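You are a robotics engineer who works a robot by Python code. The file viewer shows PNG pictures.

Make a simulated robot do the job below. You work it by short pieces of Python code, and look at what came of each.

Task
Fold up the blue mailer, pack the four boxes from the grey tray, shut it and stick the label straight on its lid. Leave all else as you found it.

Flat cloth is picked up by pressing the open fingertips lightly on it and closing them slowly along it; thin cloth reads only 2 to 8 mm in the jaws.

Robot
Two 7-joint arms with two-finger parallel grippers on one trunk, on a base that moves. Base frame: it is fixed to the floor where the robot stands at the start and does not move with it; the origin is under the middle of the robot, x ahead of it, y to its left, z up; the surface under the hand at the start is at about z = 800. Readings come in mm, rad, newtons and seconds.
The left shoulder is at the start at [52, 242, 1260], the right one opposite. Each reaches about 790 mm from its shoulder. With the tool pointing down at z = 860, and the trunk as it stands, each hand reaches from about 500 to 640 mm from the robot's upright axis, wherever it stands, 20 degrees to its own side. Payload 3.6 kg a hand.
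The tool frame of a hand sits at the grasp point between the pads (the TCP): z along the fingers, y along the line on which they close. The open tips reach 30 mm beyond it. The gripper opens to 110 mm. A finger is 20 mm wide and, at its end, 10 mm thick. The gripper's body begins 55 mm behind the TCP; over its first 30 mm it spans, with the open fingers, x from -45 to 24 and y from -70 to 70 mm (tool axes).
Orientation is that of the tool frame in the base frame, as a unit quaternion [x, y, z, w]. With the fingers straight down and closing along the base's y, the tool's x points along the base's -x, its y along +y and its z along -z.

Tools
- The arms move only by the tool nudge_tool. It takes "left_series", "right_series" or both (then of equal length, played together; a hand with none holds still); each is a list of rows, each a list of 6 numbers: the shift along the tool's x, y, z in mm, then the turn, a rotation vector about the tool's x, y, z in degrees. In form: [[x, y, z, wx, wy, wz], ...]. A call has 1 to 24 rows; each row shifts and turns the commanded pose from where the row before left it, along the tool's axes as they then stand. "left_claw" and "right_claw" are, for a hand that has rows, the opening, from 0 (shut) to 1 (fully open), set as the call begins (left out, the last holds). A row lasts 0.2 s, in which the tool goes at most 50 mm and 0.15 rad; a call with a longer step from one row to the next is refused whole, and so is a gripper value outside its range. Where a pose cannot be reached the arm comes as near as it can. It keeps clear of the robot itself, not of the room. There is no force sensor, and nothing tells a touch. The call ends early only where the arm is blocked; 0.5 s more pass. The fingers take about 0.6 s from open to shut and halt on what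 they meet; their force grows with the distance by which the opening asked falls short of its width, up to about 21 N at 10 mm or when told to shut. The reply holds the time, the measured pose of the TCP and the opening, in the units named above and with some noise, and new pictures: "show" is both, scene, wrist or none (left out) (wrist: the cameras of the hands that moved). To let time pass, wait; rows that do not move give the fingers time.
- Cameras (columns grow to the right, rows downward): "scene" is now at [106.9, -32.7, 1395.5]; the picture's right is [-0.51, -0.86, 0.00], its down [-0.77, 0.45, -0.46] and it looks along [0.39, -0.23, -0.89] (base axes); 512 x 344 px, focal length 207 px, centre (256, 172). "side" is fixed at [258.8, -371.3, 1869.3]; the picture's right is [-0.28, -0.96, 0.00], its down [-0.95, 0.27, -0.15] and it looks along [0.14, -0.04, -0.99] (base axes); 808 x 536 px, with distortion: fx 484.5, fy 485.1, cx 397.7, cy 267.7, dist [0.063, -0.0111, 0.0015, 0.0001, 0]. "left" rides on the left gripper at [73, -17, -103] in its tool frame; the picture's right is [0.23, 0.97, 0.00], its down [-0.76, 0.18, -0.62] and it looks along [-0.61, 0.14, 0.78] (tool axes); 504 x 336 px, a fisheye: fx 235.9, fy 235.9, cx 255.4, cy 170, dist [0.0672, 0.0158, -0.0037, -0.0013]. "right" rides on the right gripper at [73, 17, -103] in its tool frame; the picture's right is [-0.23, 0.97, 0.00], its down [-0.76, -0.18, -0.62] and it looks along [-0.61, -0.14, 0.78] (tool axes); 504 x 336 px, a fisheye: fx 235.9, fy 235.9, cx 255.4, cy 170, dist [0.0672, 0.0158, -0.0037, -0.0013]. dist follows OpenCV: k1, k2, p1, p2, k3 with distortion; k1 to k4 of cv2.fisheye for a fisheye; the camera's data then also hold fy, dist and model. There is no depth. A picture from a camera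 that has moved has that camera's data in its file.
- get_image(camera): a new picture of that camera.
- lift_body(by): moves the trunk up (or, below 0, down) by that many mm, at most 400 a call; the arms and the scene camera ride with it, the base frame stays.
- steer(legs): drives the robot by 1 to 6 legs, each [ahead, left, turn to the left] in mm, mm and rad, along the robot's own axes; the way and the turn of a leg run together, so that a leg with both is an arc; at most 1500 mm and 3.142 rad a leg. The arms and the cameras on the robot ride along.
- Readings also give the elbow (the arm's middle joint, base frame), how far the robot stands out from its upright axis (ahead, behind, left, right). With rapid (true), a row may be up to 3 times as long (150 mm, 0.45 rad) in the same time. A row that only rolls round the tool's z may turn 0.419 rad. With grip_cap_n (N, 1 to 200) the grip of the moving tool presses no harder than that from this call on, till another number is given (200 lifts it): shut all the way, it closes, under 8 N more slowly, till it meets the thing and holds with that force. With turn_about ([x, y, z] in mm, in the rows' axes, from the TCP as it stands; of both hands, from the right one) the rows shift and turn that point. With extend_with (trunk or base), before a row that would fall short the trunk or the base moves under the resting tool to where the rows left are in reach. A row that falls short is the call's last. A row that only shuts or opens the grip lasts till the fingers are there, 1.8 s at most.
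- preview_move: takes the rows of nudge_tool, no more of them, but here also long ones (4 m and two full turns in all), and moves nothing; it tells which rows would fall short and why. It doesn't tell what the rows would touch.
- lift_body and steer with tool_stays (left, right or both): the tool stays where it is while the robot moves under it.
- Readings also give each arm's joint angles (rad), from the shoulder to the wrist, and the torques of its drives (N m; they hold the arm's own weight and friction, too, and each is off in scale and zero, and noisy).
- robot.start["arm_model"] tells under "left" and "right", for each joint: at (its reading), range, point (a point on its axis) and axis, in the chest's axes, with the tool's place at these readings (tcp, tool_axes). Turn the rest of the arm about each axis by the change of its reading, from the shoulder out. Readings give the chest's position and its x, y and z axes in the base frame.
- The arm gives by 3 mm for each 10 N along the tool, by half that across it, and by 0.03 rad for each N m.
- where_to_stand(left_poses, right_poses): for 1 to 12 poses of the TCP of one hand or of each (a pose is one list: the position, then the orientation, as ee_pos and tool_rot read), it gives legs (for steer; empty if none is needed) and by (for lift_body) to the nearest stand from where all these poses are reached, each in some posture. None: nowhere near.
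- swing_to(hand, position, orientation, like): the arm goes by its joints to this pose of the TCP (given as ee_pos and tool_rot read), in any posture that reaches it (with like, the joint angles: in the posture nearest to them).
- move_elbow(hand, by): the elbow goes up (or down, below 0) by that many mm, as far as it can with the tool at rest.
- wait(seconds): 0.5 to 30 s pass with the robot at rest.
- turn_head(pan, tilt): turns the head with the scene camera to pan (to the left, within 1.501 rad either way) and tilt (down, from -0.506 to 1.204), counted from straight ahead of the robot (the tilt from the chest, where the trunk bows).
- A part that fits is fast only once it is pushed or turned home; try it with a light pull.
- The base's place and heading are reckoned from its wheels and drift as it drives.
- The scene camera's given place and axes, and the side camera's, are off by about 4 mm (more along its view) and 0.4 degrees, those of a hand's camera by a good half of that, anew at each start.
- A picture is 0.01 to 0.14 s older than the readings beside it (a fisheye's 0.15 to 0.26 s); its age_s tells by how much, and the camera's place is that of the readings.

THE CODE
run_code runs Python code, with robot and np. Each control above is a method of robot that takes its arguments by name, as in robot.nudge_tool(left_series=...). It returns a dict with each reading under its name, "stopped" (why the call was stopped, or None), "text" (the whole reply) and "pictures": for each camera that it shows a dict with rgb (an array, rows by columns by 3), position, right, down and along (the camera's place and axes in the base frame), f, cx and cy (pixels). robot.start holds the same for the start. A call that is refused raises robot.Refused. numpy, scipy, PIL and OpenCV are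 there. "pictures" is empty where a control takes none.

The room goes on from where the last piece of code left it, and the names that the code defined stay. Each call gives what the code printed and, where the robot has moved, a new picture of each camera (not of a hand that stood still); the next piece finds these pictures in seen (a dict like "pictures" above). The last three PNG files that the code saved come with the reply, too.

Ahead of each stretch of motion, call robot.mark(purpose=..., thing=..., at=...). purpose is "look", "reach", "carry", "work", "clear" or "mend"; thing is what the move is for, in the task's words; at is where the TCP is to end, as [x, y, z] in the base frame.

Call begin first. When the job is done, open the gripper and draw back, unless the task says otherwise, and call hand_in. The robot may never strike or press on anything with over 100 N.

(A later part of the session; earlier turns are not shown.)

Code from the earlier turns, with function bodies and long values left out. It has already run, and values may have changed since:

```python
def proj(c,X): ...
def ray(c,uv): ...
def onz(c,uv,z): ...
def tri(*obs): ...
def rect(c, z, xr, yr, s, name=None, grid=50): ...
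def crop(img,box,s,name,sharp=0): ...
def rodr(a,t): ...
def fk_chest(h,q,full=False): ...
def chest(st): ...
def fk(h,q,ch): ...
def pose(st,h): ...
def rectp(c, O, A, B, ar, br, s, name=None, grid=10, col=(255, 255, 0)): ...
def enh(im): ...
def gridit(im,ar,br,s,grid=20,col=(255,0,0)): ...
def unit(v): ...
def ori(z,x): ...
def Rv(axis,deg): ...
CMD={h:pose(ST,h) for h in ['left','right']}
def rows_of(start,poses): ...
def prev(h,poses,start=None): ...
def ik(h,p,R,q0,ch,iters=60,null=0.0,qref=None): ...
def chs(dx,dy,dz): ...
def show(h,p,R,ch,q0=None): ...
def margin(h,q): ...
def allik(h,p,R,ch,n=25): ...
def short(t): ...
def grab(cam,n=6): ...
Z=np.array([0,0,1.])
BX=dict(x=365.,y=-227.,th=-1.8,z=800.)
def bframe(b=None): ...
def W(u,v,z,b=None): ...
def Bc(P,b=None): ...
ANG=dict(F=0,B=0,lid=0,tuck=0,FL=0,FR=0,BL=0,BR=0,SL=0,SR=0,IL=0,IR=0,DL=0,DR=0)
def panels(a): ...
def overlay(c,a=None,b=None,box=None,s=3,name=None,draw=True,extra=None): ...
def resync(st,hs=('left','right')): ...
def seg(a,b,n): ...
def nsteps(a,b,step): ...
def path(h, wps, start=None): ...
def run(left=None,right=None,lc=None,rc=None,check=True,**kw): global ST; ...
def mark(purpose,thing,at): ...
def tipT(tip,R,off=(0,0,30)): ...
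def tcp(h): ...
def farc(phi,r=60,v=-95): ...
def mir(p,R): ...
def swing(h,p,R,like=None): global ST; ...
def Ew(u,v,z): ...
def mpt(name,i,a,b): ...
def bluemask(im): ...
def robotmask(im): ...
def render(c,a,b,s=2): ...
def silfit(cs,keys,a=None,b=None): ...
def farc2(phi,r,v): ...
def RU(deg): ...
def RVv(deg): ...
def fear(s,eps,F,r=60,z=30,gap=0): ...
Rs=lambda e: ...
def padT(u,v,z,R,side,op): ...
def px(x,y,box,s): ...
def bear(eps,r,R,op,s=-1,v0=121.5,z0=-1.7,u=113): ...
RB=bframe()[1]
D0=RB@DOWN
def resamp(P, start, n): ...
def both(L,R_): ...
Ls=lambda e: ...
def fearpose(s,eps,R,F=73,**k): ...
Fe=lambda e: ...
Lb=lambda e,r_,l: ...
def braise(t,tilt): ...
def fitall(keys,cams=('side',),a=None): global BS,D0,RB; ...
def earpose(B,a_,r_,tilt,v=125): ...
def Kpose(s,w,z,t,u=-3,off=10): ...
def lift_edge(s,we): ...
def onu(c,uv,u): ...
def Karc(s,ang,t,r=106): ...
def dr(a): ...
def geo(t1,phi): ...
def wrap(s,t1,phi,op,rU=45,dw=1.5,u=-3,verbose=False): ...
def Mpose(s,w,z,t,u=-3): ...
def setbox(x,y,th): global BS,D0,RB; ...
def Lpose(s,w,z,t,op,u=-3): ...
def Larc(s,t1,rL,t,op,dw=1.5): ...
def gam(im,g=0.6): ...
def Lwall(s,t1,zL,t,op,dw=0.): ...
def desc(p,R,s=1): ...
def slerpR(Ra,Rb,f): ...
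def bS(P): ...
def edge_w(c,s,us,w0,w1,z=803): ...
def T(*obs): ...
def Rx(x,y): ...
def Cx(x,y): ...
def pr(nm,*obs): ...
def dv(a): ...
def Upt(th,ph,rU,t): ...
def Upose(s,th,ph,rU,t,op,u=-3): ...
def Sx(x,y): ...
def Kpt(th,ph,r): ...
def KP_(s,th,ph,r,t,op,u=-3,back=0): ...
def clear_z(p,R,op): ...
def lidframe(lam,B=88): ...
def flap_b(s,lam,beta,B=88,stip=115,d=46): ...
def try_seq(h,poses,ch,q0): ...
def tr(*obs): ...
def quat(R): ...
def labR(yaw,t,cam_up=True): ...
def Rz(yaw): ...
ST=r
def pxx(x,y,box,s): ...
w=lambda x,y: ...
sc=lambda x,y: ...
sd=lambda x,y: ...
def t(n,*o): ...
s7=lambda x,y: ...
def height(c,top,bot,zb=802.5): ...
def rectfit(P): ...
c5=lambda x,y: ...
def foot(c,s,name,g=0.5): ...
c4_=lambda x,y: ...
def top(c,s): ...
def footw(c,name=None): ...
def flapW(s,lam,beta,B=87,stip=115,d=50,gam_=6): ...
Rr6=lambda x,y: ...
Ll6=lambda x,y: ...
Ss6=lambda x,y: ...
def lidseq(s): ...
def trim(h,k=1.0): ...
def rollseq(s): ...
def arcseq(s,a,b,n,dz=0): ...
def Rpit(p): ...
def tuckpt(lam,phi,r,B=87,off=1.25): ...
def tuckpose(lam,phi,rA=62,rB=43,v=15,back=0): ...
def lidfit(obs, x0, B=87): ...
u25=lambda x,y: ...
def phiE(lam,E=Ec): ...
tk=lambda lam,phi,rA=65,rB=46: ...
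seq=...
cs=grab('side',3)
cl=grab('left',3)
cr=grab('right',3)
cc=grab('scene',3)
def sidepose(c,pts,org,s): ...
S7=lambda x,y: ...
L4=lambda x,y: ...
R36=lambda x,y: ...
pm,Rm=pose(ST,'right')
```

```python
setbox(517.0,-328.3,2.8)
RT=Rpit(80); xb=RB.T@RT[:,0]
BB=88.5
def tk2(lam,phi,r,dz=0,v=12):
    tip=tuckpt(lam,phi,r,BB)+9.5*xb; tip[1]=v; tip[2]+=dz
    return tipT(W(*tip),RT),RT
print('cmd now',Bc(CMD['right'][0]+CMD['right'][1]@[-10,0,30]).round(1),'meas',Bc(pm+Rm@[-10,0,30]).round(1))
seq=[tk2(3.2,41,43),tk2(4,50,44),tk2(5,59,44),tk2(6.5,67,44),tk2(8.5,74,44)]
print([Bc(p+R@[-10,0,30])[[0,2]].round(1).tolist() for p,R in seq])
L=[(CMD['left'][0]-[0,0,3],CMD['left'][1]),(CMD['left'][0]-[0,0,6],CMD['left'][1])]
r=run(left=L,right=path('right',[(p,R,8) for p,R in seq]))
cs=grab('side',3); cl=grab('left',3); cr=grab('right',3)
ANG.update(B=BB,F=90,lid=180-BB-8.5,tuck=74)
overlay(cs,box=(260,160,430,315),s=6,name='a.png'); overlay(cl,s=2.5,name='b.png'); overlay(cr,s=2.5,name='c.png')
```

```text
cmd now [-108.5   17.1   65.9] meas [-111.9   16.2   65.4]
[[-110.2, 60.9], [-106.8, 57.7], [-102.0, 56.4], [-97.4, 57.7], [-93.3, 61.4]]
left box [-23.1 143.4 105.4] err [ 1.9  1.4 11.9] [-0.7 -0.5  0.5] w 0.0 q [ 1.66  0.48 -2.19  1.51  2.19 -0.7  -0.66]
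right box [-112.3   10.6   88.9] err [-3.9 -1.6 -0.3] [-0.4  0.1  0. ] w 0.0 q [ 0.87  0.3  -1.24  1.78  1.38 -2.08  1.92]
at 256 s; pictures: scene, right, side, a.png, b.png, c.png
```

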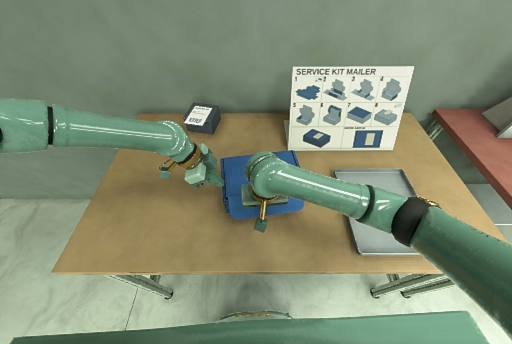

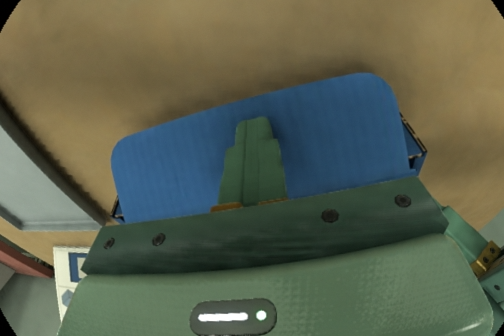

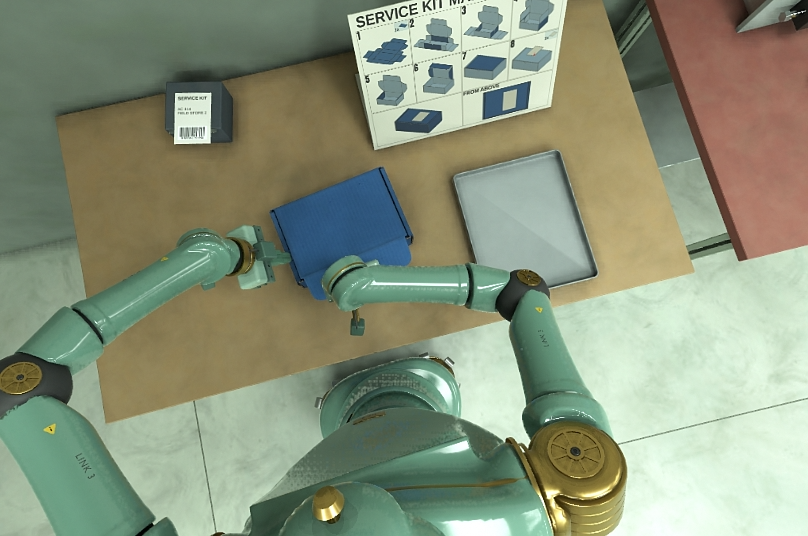

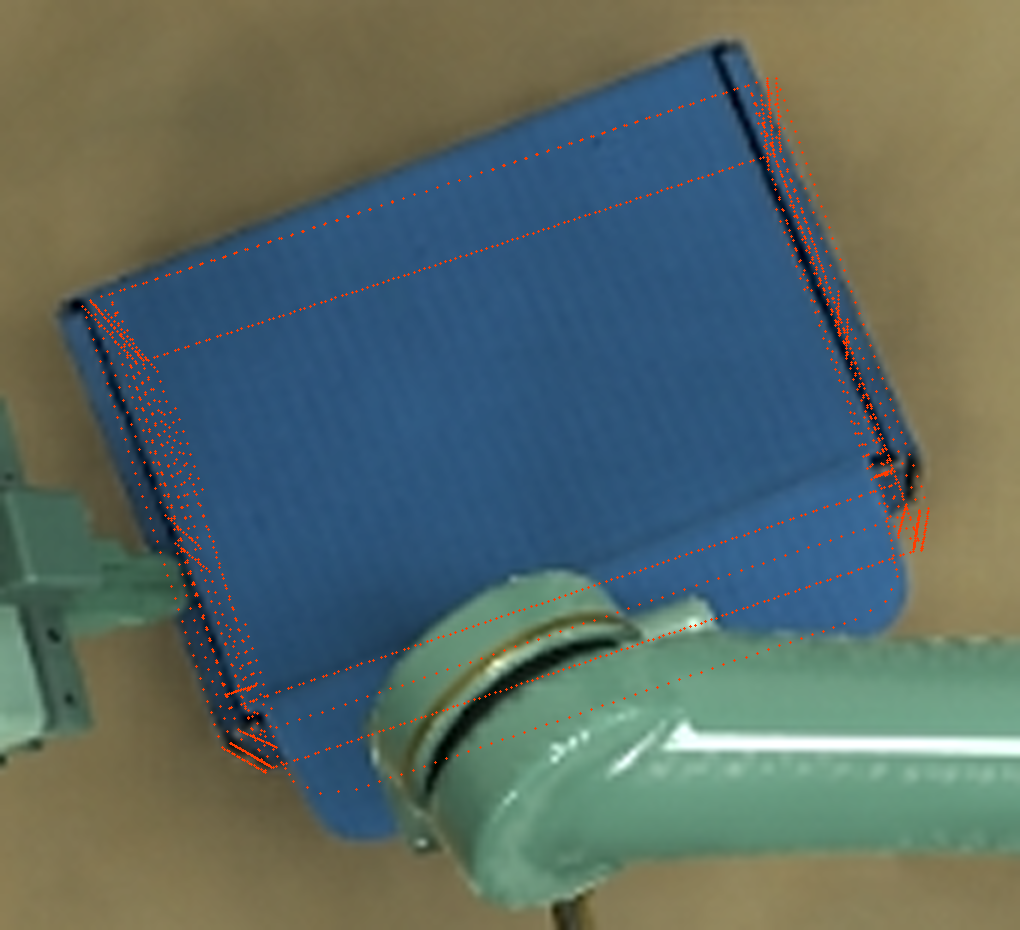

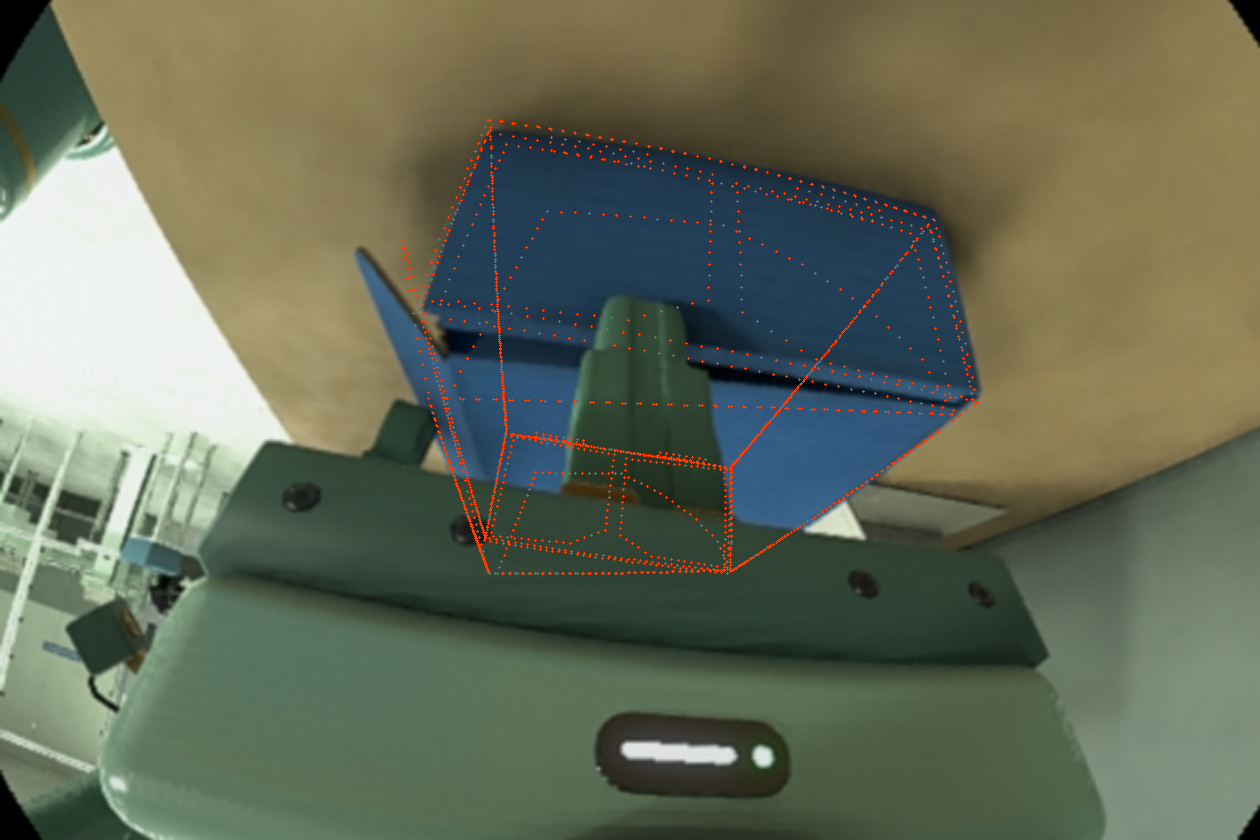

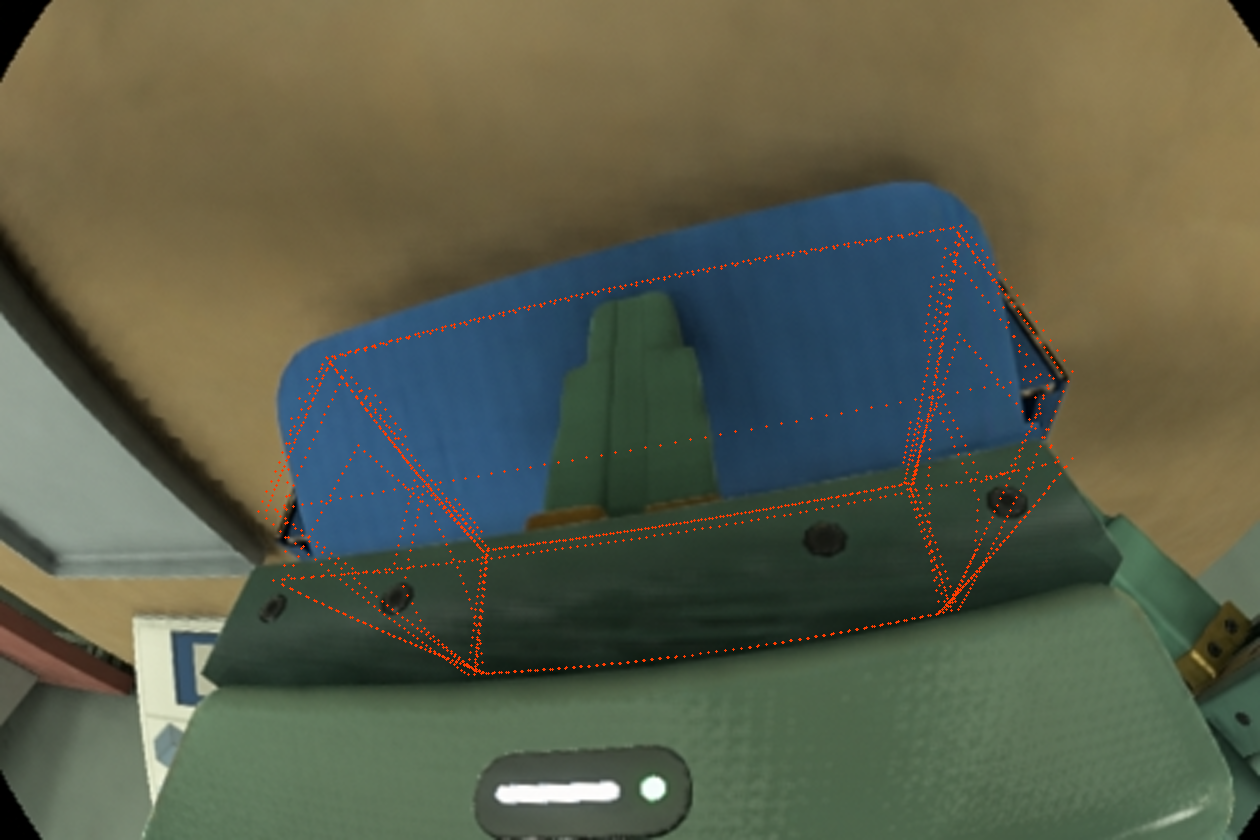

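```python
sp=sidepose(cs,[(57,317),(741,42),(920,455),(222,738)],(260,160),6); print(sp)
setbox(sp[0][0]+0.8,sp[0][1]-1.6,(sp[1]+sp[2])/2-0.3); print(BX)
RYL=Rv(Z,-90)@D0; Rp=Rv(RB[:,0],-25)@RYL
pL,RL=CMD['left']; pR,RR=CMD['right']
bs=tipT(W(101,14,62),Rp)
L=path('left',[(pL+[0,0,10],RL,5),(pL+[3,2,32],RL,22),(tipT(W(70,60,108),Rp),Rp,42),(tipT(W(103,18,92),Rp),Rp,30),(bs,Rp,18)])
Rr=path('right',[(pR-RB[:,0]*9+[0,0,0.5],RR,4.6)])
print(Bc(pR+RR@[-10,0,30]).round(1),len(L))
mark('mend','blue mailer: back it with the left hand so it stops turning',bs)
r=run(left=L,right=Rr)
cs=grab('side',3); cl=grab('left',3); cr=grab('right',3)
ANG.update(lid=180-BB-2.7,tuck=32)
overlay(cs,box=(260,150,430,315),s=6,name='a.png'); overlay(cl,s=2.5,name='b.png'); overlay(cr,s=2.5,name='c.png')
```

```text
(array([ 526.1, -324.8,  879. ]), np.float64(6.54), np.float64(6.61), np.float64(161.3), np.float64(258.8))
{'x': np.float64(526.9), 'y': np.float64(-326.40000000000003), 'th': np.float64(6.275), 'z': 801.0}
[-102.5   16.8   61.4] 11
PREVIEW 0 left hand would fall short: row 9, 10, 11 (row 9: the arm is stretched; short by 11.0 mm and 0.0 rad; the last pose is in reach with the trunk moved by -150.0 mm; with extend_with the robot looks for a place from which the rows are in reach)
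Traceback (most recent call last):
  File "code168", line 11, in <module>
    r=run(left=L,right=Rr)
  File "code13", line 31, in run
    if 'every row is in reach' not in t: print('PREVIEW',i,t); raise RuntimeError('preview')
                                                               ^^^^^^^^^^^^^^^^^^^^^^^^^^^^^
RuntimeError: preview
at 256 s; pictures: scene, side
```

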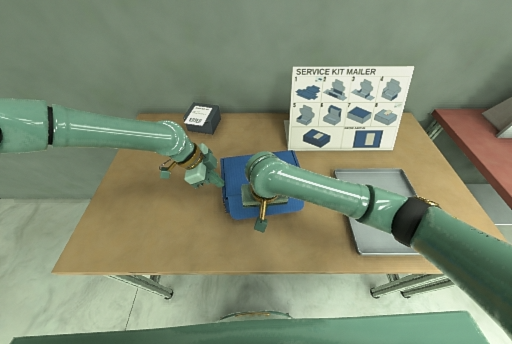

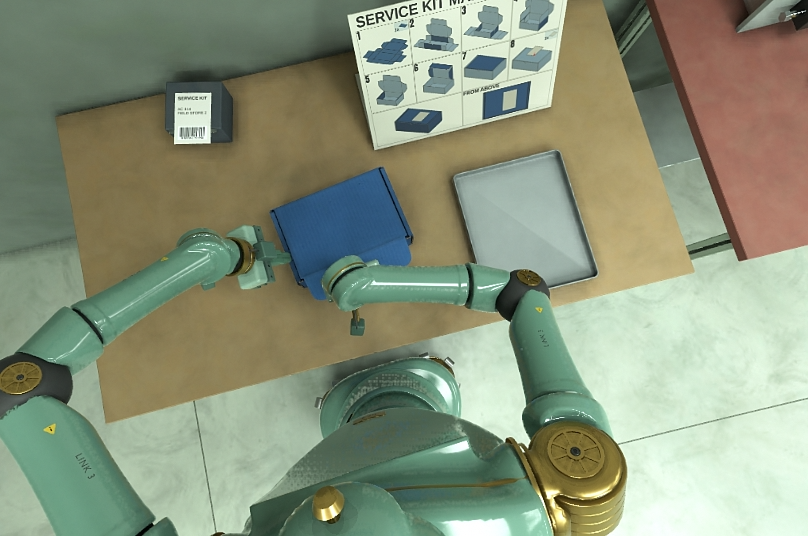

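```python
def lidclear(p,R,lam=31,op=0):
    pts=[(x,y,z) for x in np.linspace(-45,24,4) for y in np.linspace(-70,70,8) for z in(-55,-85)]+[(73+a,-17+b,-103+c) for a in(-20,20) for b in(-20,20) for c in(-20,20)]
    Hh,l,f=lidframe(lam,BB); m=1e9
    for q in pts:
        b=Bc(p+R@np.array(q))-Hh
        if abs(b[1])<122 and b@l>-2: m=min(m,-(b@f))
    return round(m,1)
ch=chest(ST); q0=np.array(ST['left_joint angles'])
for v in (20,40,60):
  for side in (25,40):
    for pit in (0,6,12):
      for yaw in (0,-30):
        R=Rv(RB[:,1],-pit)@Rv(RB[:,0],-side)@Rv(Z,yaw)@RYL
        p=tipT(W(101,v,62),R); q,e,a=ik('left',p,R,q0,ch,80,0)
        print(v,side,pit,yaw,round(e,1),q[3].round(2),lidclear(p,R))
```

```text
20 25 0 0 26.2 0.33 17.3
20 25 0 -30 27.3 0.33 16.8
20 25 6 0 1.6 0.22 7.3
20 25 6 -30 3.6 0.35 8.9
20 25 12 0 0.0 0.65 -2.8
20 25 12 -30 0.0 0.65 -3.1
20 40 0 0 20.3 0.33 2.5
20 40 0 -30 22.1 0.36 -4.0
20 40 6 0 0.1 0.32 -6.4
20 40 6 -30 0.2 0.32 -9.9
20 40 12 0 0.0 0.64 -15.4
20 40 12 -30 0.1 0.65 -15.8
40 25 0 0 17.5 0.33 17.3
40 25 0 -30 18.2 0.33 18.1
40 25 6 0 0.1 0.48 7.3
40 25 6 -30 0.1 0.48 8.9
40 25 12 0 0.0 0.75 -2.8
40 25 12 -30 0.1 0.75 -3.1
40 40 0 0 13.3 0.33 2.5
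40 40 0 -30 16.1 0.4 6.2
40 40 6 0 0.0 0.49 -6.4
40 40 6 -30 0.0 0.49 -3.3
40 40 12 0 0.1 0.72 -15.4
40 40 12 -30 0.0 0.72 -12.7
60 25 0 0 9.5 0.33 17.3
60 25 0 -30 9.9 0.33 19.4
60 25 6 0 0.0 0.6 7.3
60 25 6 -30 0.0 0.6 8.9
60 25 12 0 0.0 0.82 -2.8
60 25 12 -30 0.0 0.82 -3.1
60 40 0 0 41.2 0.03 15.2
60 40 0 -30 44.0 0.03 11.2
60 40 6 0 0.0 0.58 5.4
60 40 6 -30 0.0 0.58 0.0
60 40 12 0 0.0 0.78 -4.6
60 40 12 -30 0.0 0.78 -11.2
at 256 s; pictures: none, as the robot has not moved
```

```python
Rb=Rv(RB[:,1],-9)@Rv(RB[:,0],-15)@RYL
bs=tipT(W(101,42,63),Rb); print(lidclear(tipT(W(98,42,63),Rb),Rb),ik('left',bs,Rb,q0,ch,80,0))
L=path('left',[(pL+[0,0,10],RL,5),(pL+[3,2,32],RL,22),(tipT(W(70,75,106),Rb),Rb,42),(tipT(W(103,45,90),Rb),Rb,26),(bs,Rb,15)])
mark('mend','blue mailer: back it with the left hand so it stops turning',bs)
r=run(left=L,right=Rr)
cs=grab('side',3); cl=grab('left',3); cr=grab('right',3)
ANG.update(lid=180-BB-2.7,tuck=32)
overlay(cs,box=(260,150,430,315),s=6,name='a.png'); overlay(cl,s=2.5,name='b.png'); overlay(cr,s=2.5,name='c.png')
```

```text
8.5 (array([ 1.4611424 , -0.09170372, -2.11536532,  0.52786765,  2.34056373,
       -1.00243144, -0.6981646 ]), np.float64(0.01657304516908601), np.float64(2.1817587461475835e-05))
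left box [96.9 50.4 91.2] err [ 0.4  0.7 -0.4] [-0.1  0.1  0.2] w 0.0 q [ 1.46 -0.06 -2.06  0.57  2.26 -1.01 -0.66]
right box [-126.1   18.7   91.5] err [0.3 1.  1.8] [-0.2 -0.1 -0.1] w 0.0 q [ 0.86  0.31 -1.25  1.82  1.39 -2.1   1.96]
at 258 s; pictures: scene, right, left, side, a.png, b.png, c.png
```

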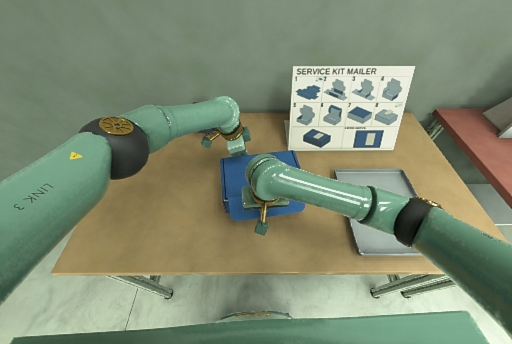

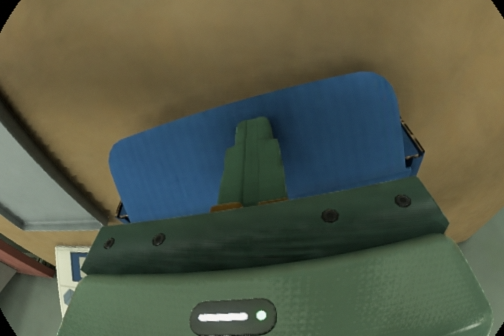

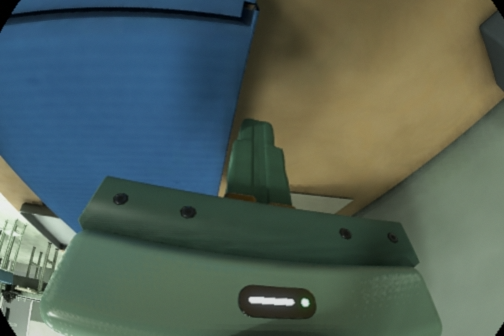

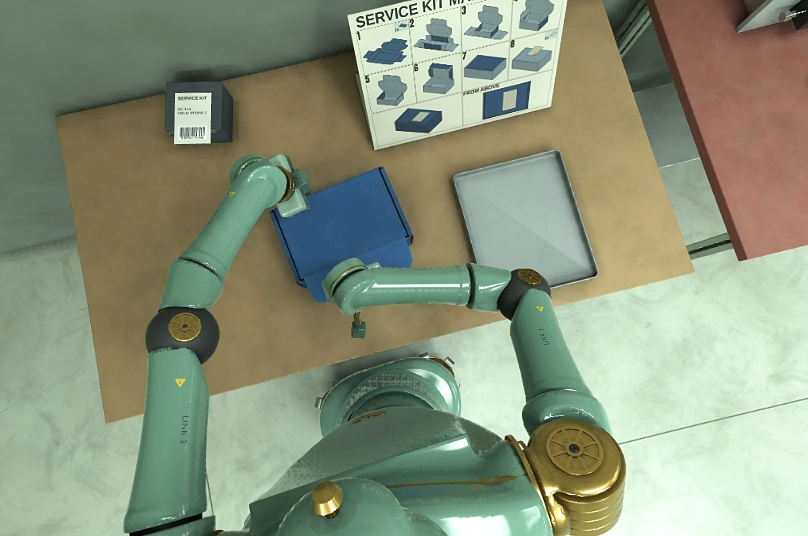

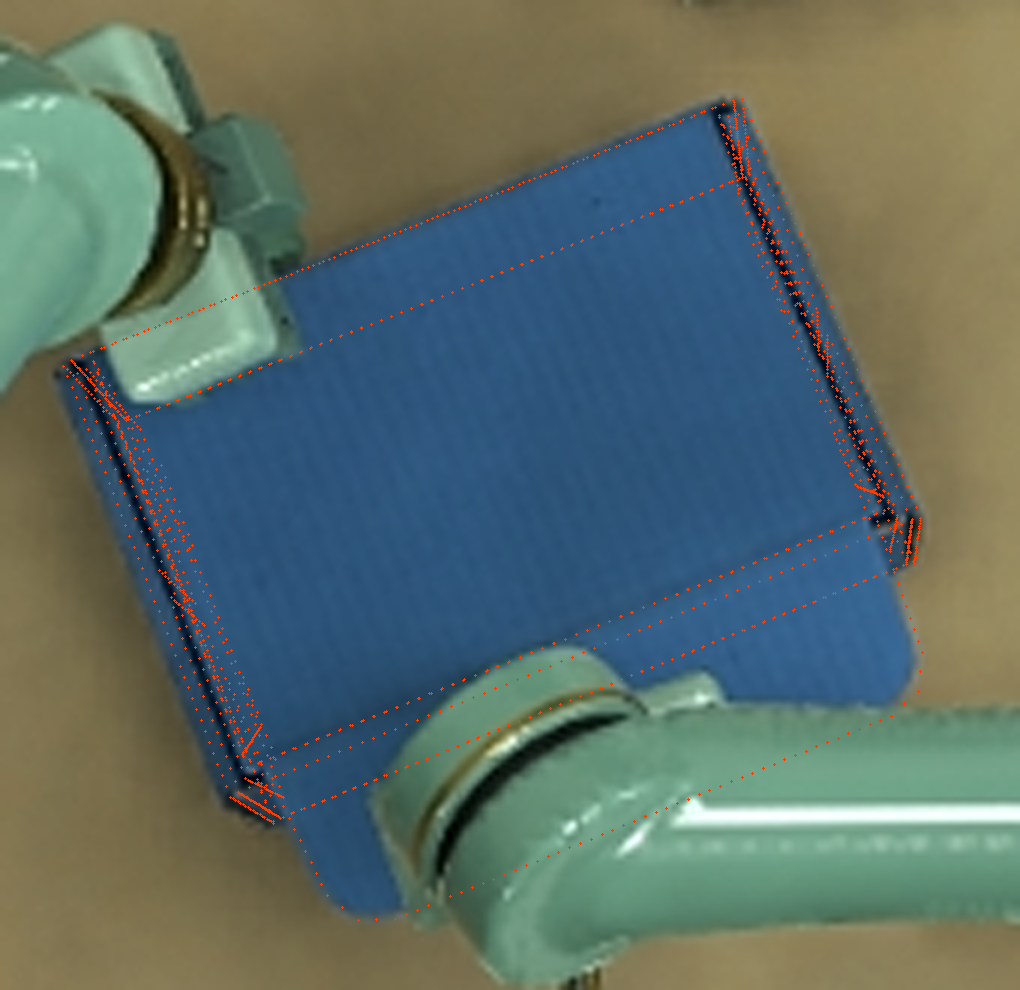

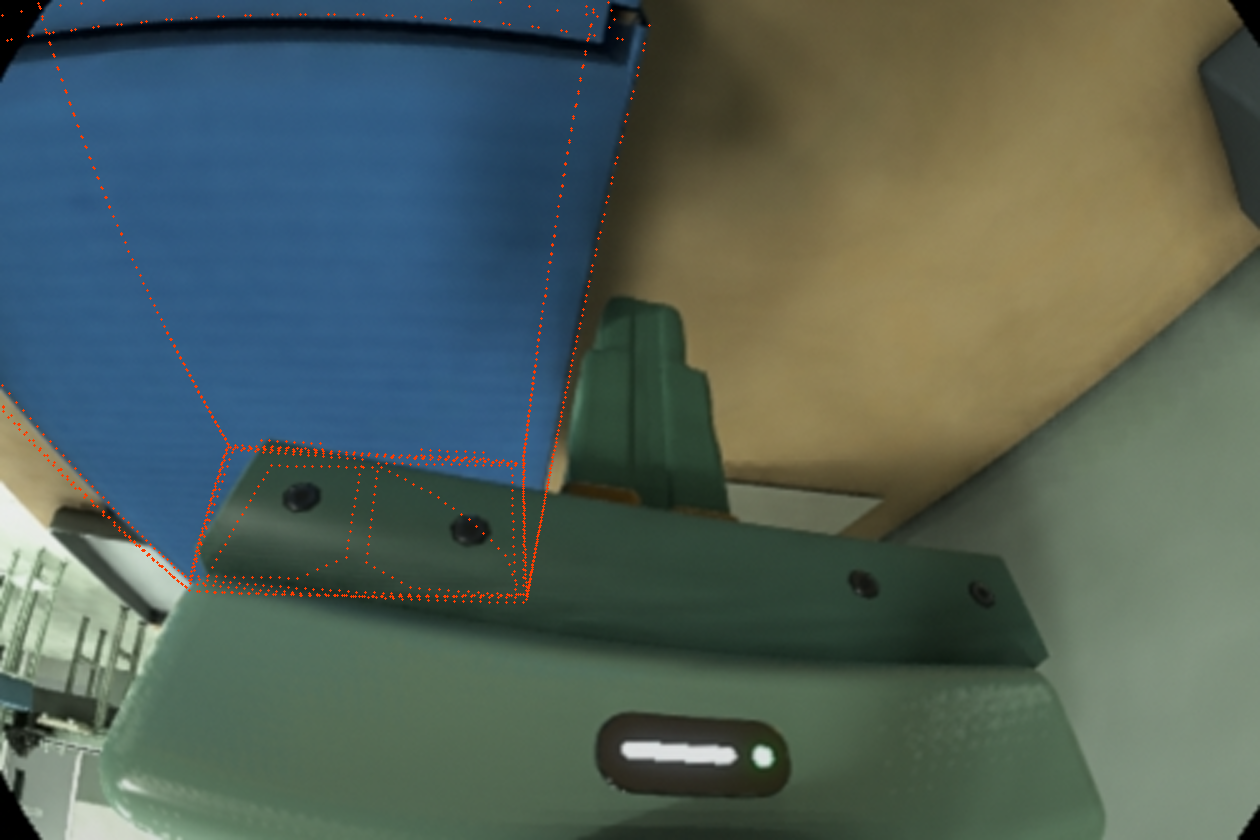

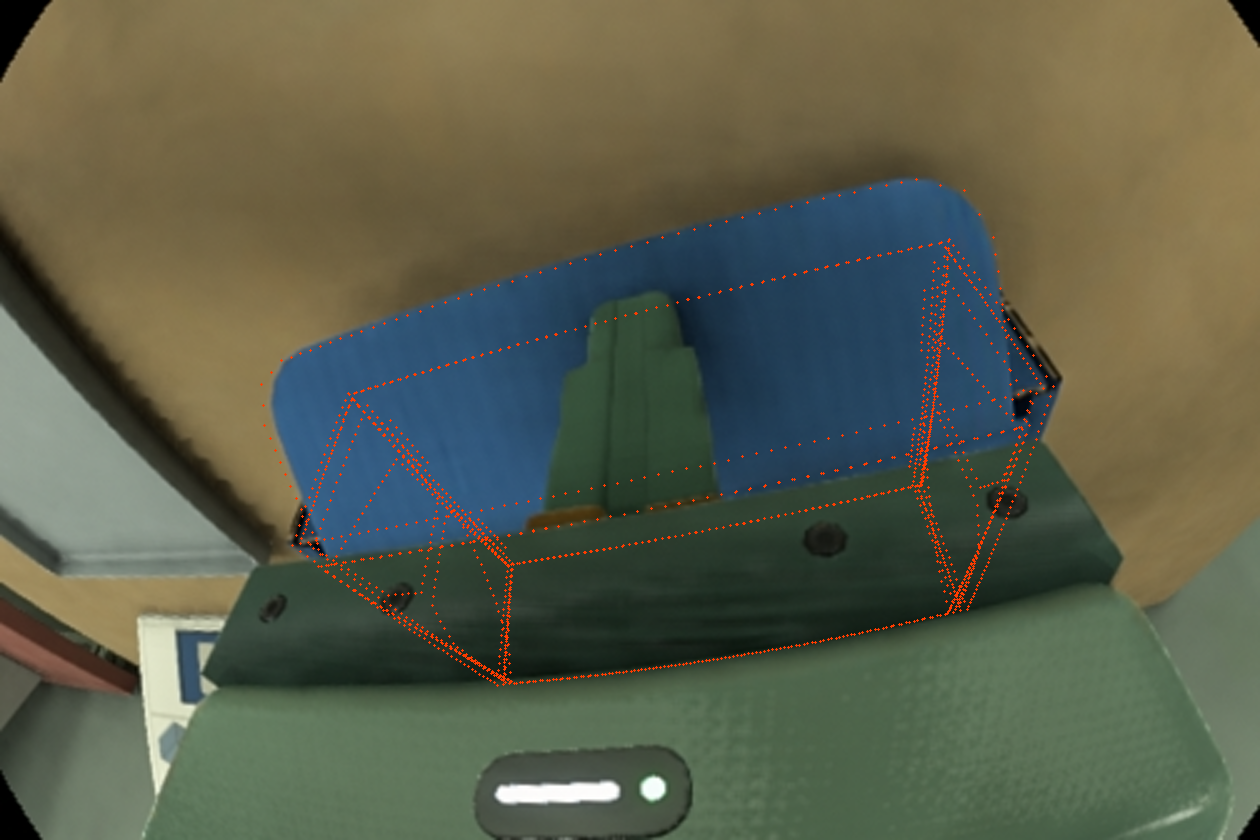

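```python
RT=Rpit(80); xb=RB.T@RT[:,0]
def tk3(lam,phi,r=41,du=3.0,dz=0,v=18):
    tip=tuckpt(lam,phi,r,BB)+9.5*xb+[du,0,dz]; tip[1]=v
    return tipT(W(*tip),RT),RT
seq=[tk3(3.2,40,du=1.5,dz=-0.5),tk3(4,49,du=2.5,dz=-0.5),tk3(5.3,58),tk3(7.5,66),tk3(11,75),tk3(16,83)]
print([Bc(p+R@[-10,0,30])[[0,2]].round(1).tolist() for p,R in seq])
mark('work','tuck flap of the blue mailer: fold it against the stop',seq[-1][0])
L=path('left',[(tipT(W(95,42,63),Rb),Rb,3.1)])
r=run(left=L,right=path('right',[(p,R,9) for p,R in seq]))
cs=grab('side',3); cl=grab('left',3); cr=grab('right',3)
ANG.update(lid=180-BB-16,tuck=83)
overlay(cs,box=(260,150,430,315),s=6,name='a.png'); overlay(cl,s=2.5,name='b.png'); overlay(cr,s=2.5,name='c.png')
```

```text
[[-107.5, 62.2], [-102.7, 59.9], [-97.8, 60.2], [-93.8, 63.9], [-88.9, 71.5], [-83.7, 84.1]]
left box [91.8 50.9 89.8] err [ 1.2  1.2 -1.8] [-0.1  0.1  0.2] w 0.0 q [ 1.48 -0.03 -2.08  0.67  2.23 -0.97 -0.61]
right box [-99.4  17.  111.3] err [-0.6 -1.1 -0.6] [-0.2 -0.1  0. ] w 0.0 q [ 0.93  0.29 -1.22  1.76  1.45 -2.1   1.86]
at 261 s; pictures: scene, right, left, side, a.png, b.png, c.png
```

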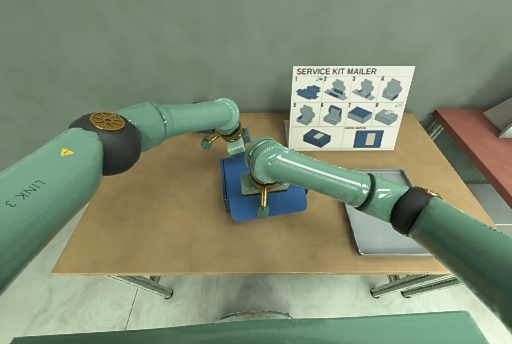

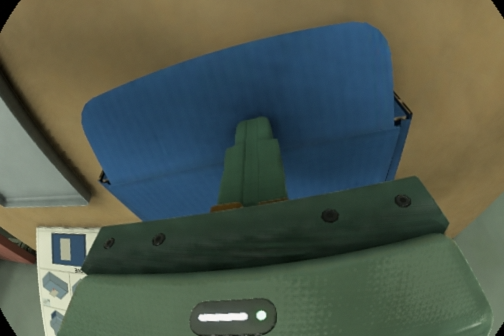

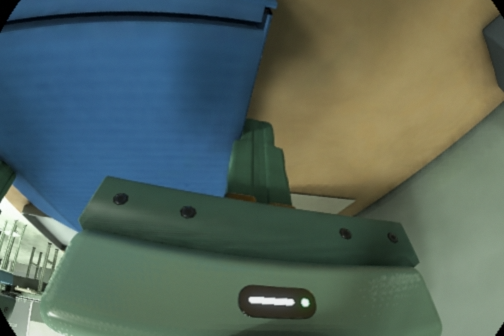

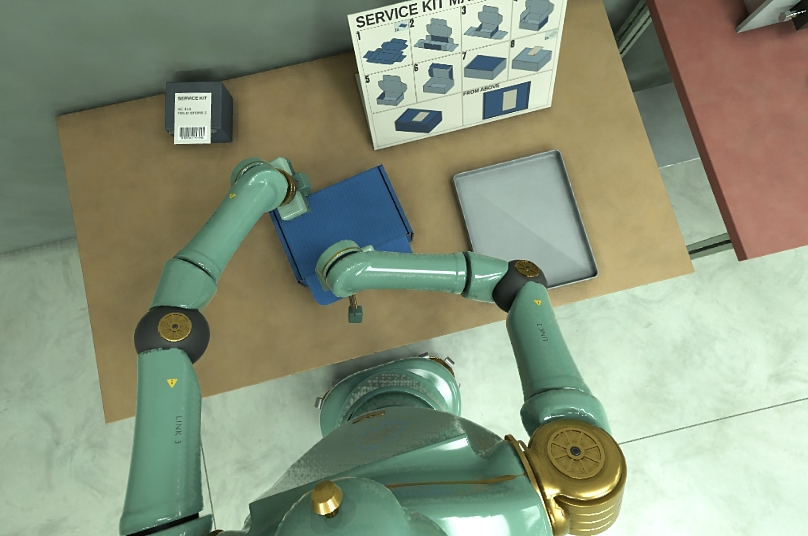

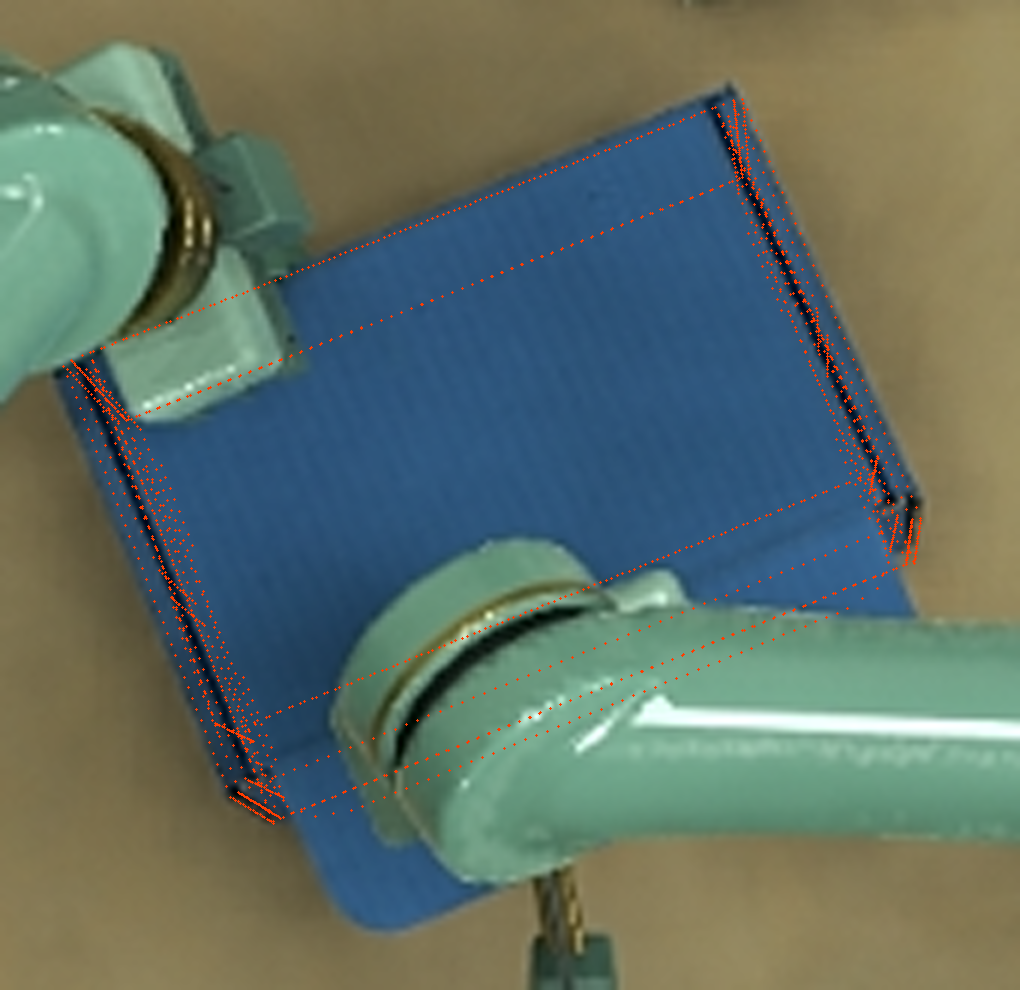

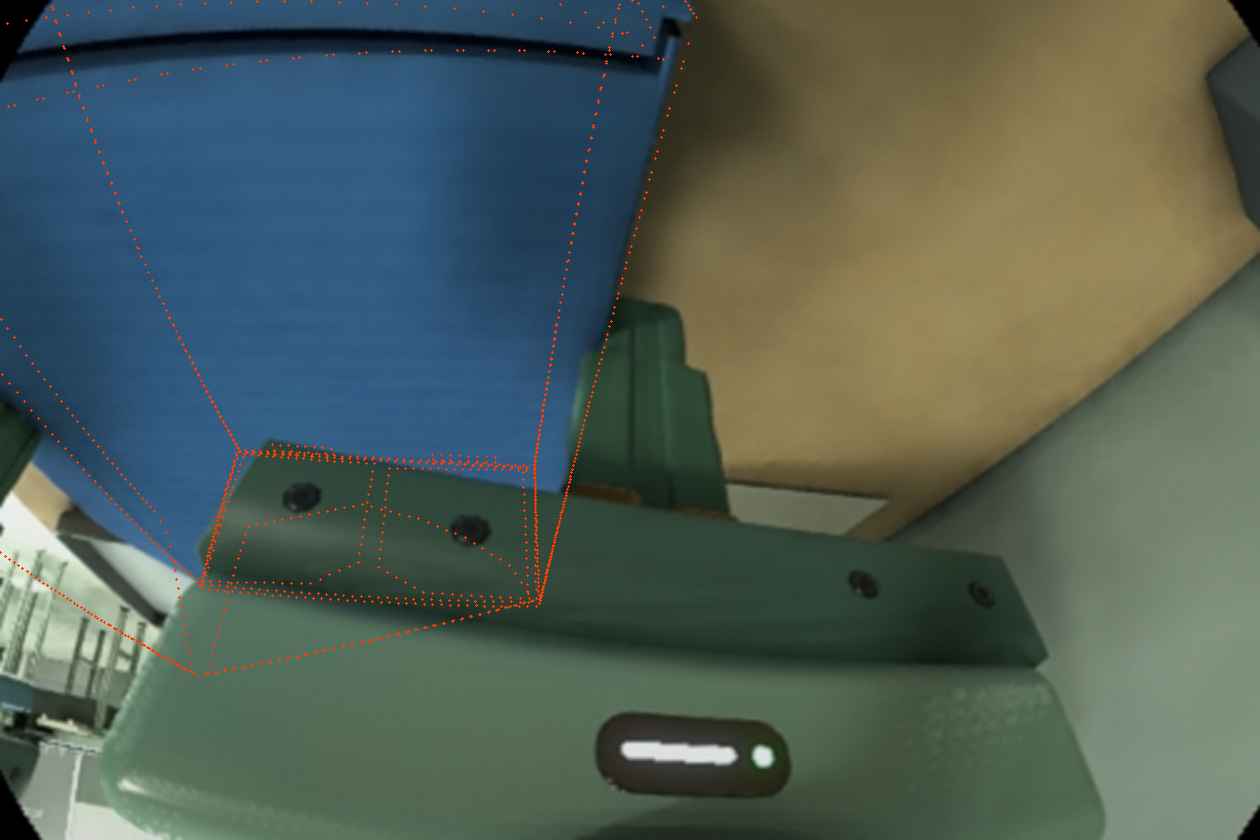

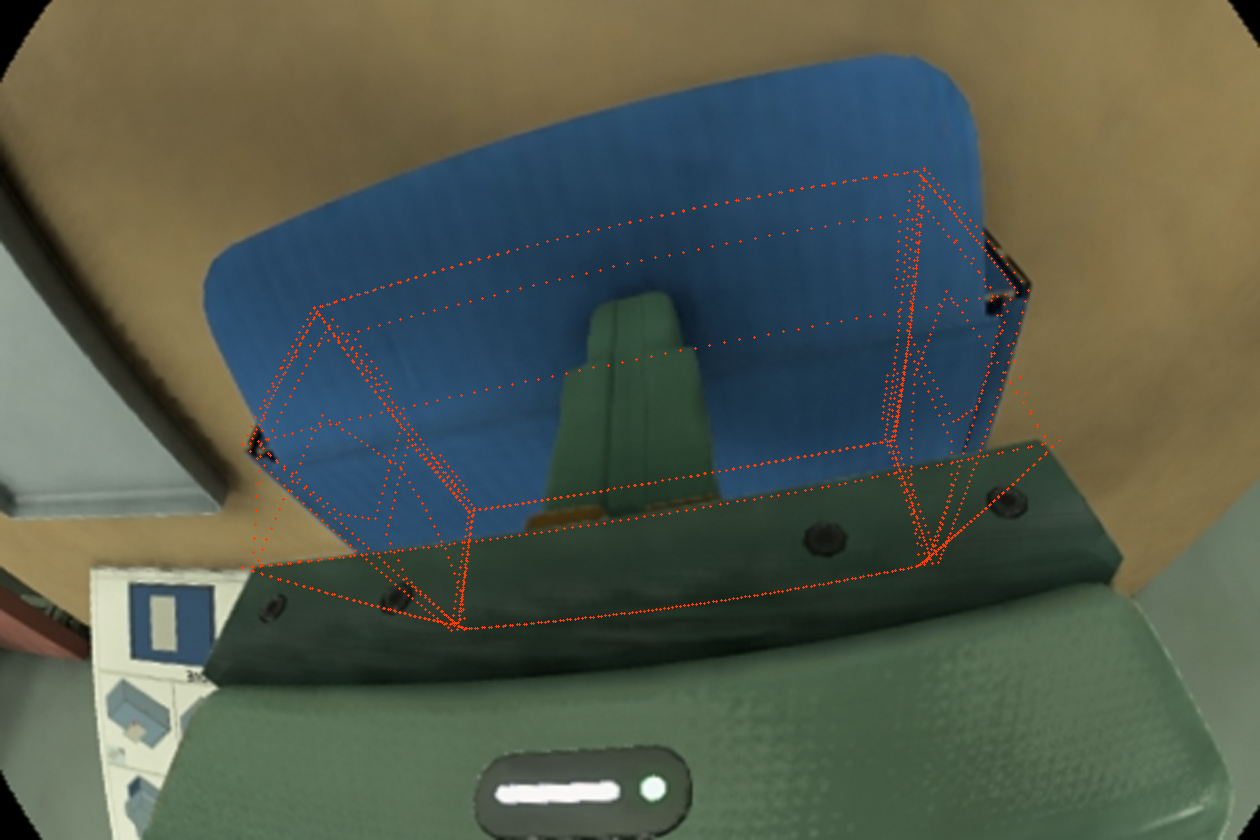

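```python
def cornerT(u,z,v=18): return tipT(W(*(np.array([u,v,z])+9.5*xb)),RT),RT
mark('mend','tuck flap of the blue mailer: take it again nearer its edge',cornerT(-125,150)[0])
r=run(right=path('right',[(*cornerT(-84,110),14),(*cornerT(-84,146),20),(*cornerT(-112,160),25)]))
cs=grab('side',3); cl=grab('left',3); cr=grab('right',3); cc=grab('scene',3)
ANG.update(lid=180-BB-20,tuck=20)
overlay(cs,box=(260,150,430,315),s=6,name='a.png'); overlay(cl,s=2.5,name='b.png'); overlay(cr,s=2.5,name='c.png')
```

```text
right box [-127.1   18.   186.7] err [-0.5 -0.1 -1.2] [-0.2 -0.2  0. ] w 0.0 q [ 1.11  0.34 -1.26  1.98  1.78 -2.3   2.18]
at 262 s; pictures: scene, right, side, a.png, b.png, c.png
```

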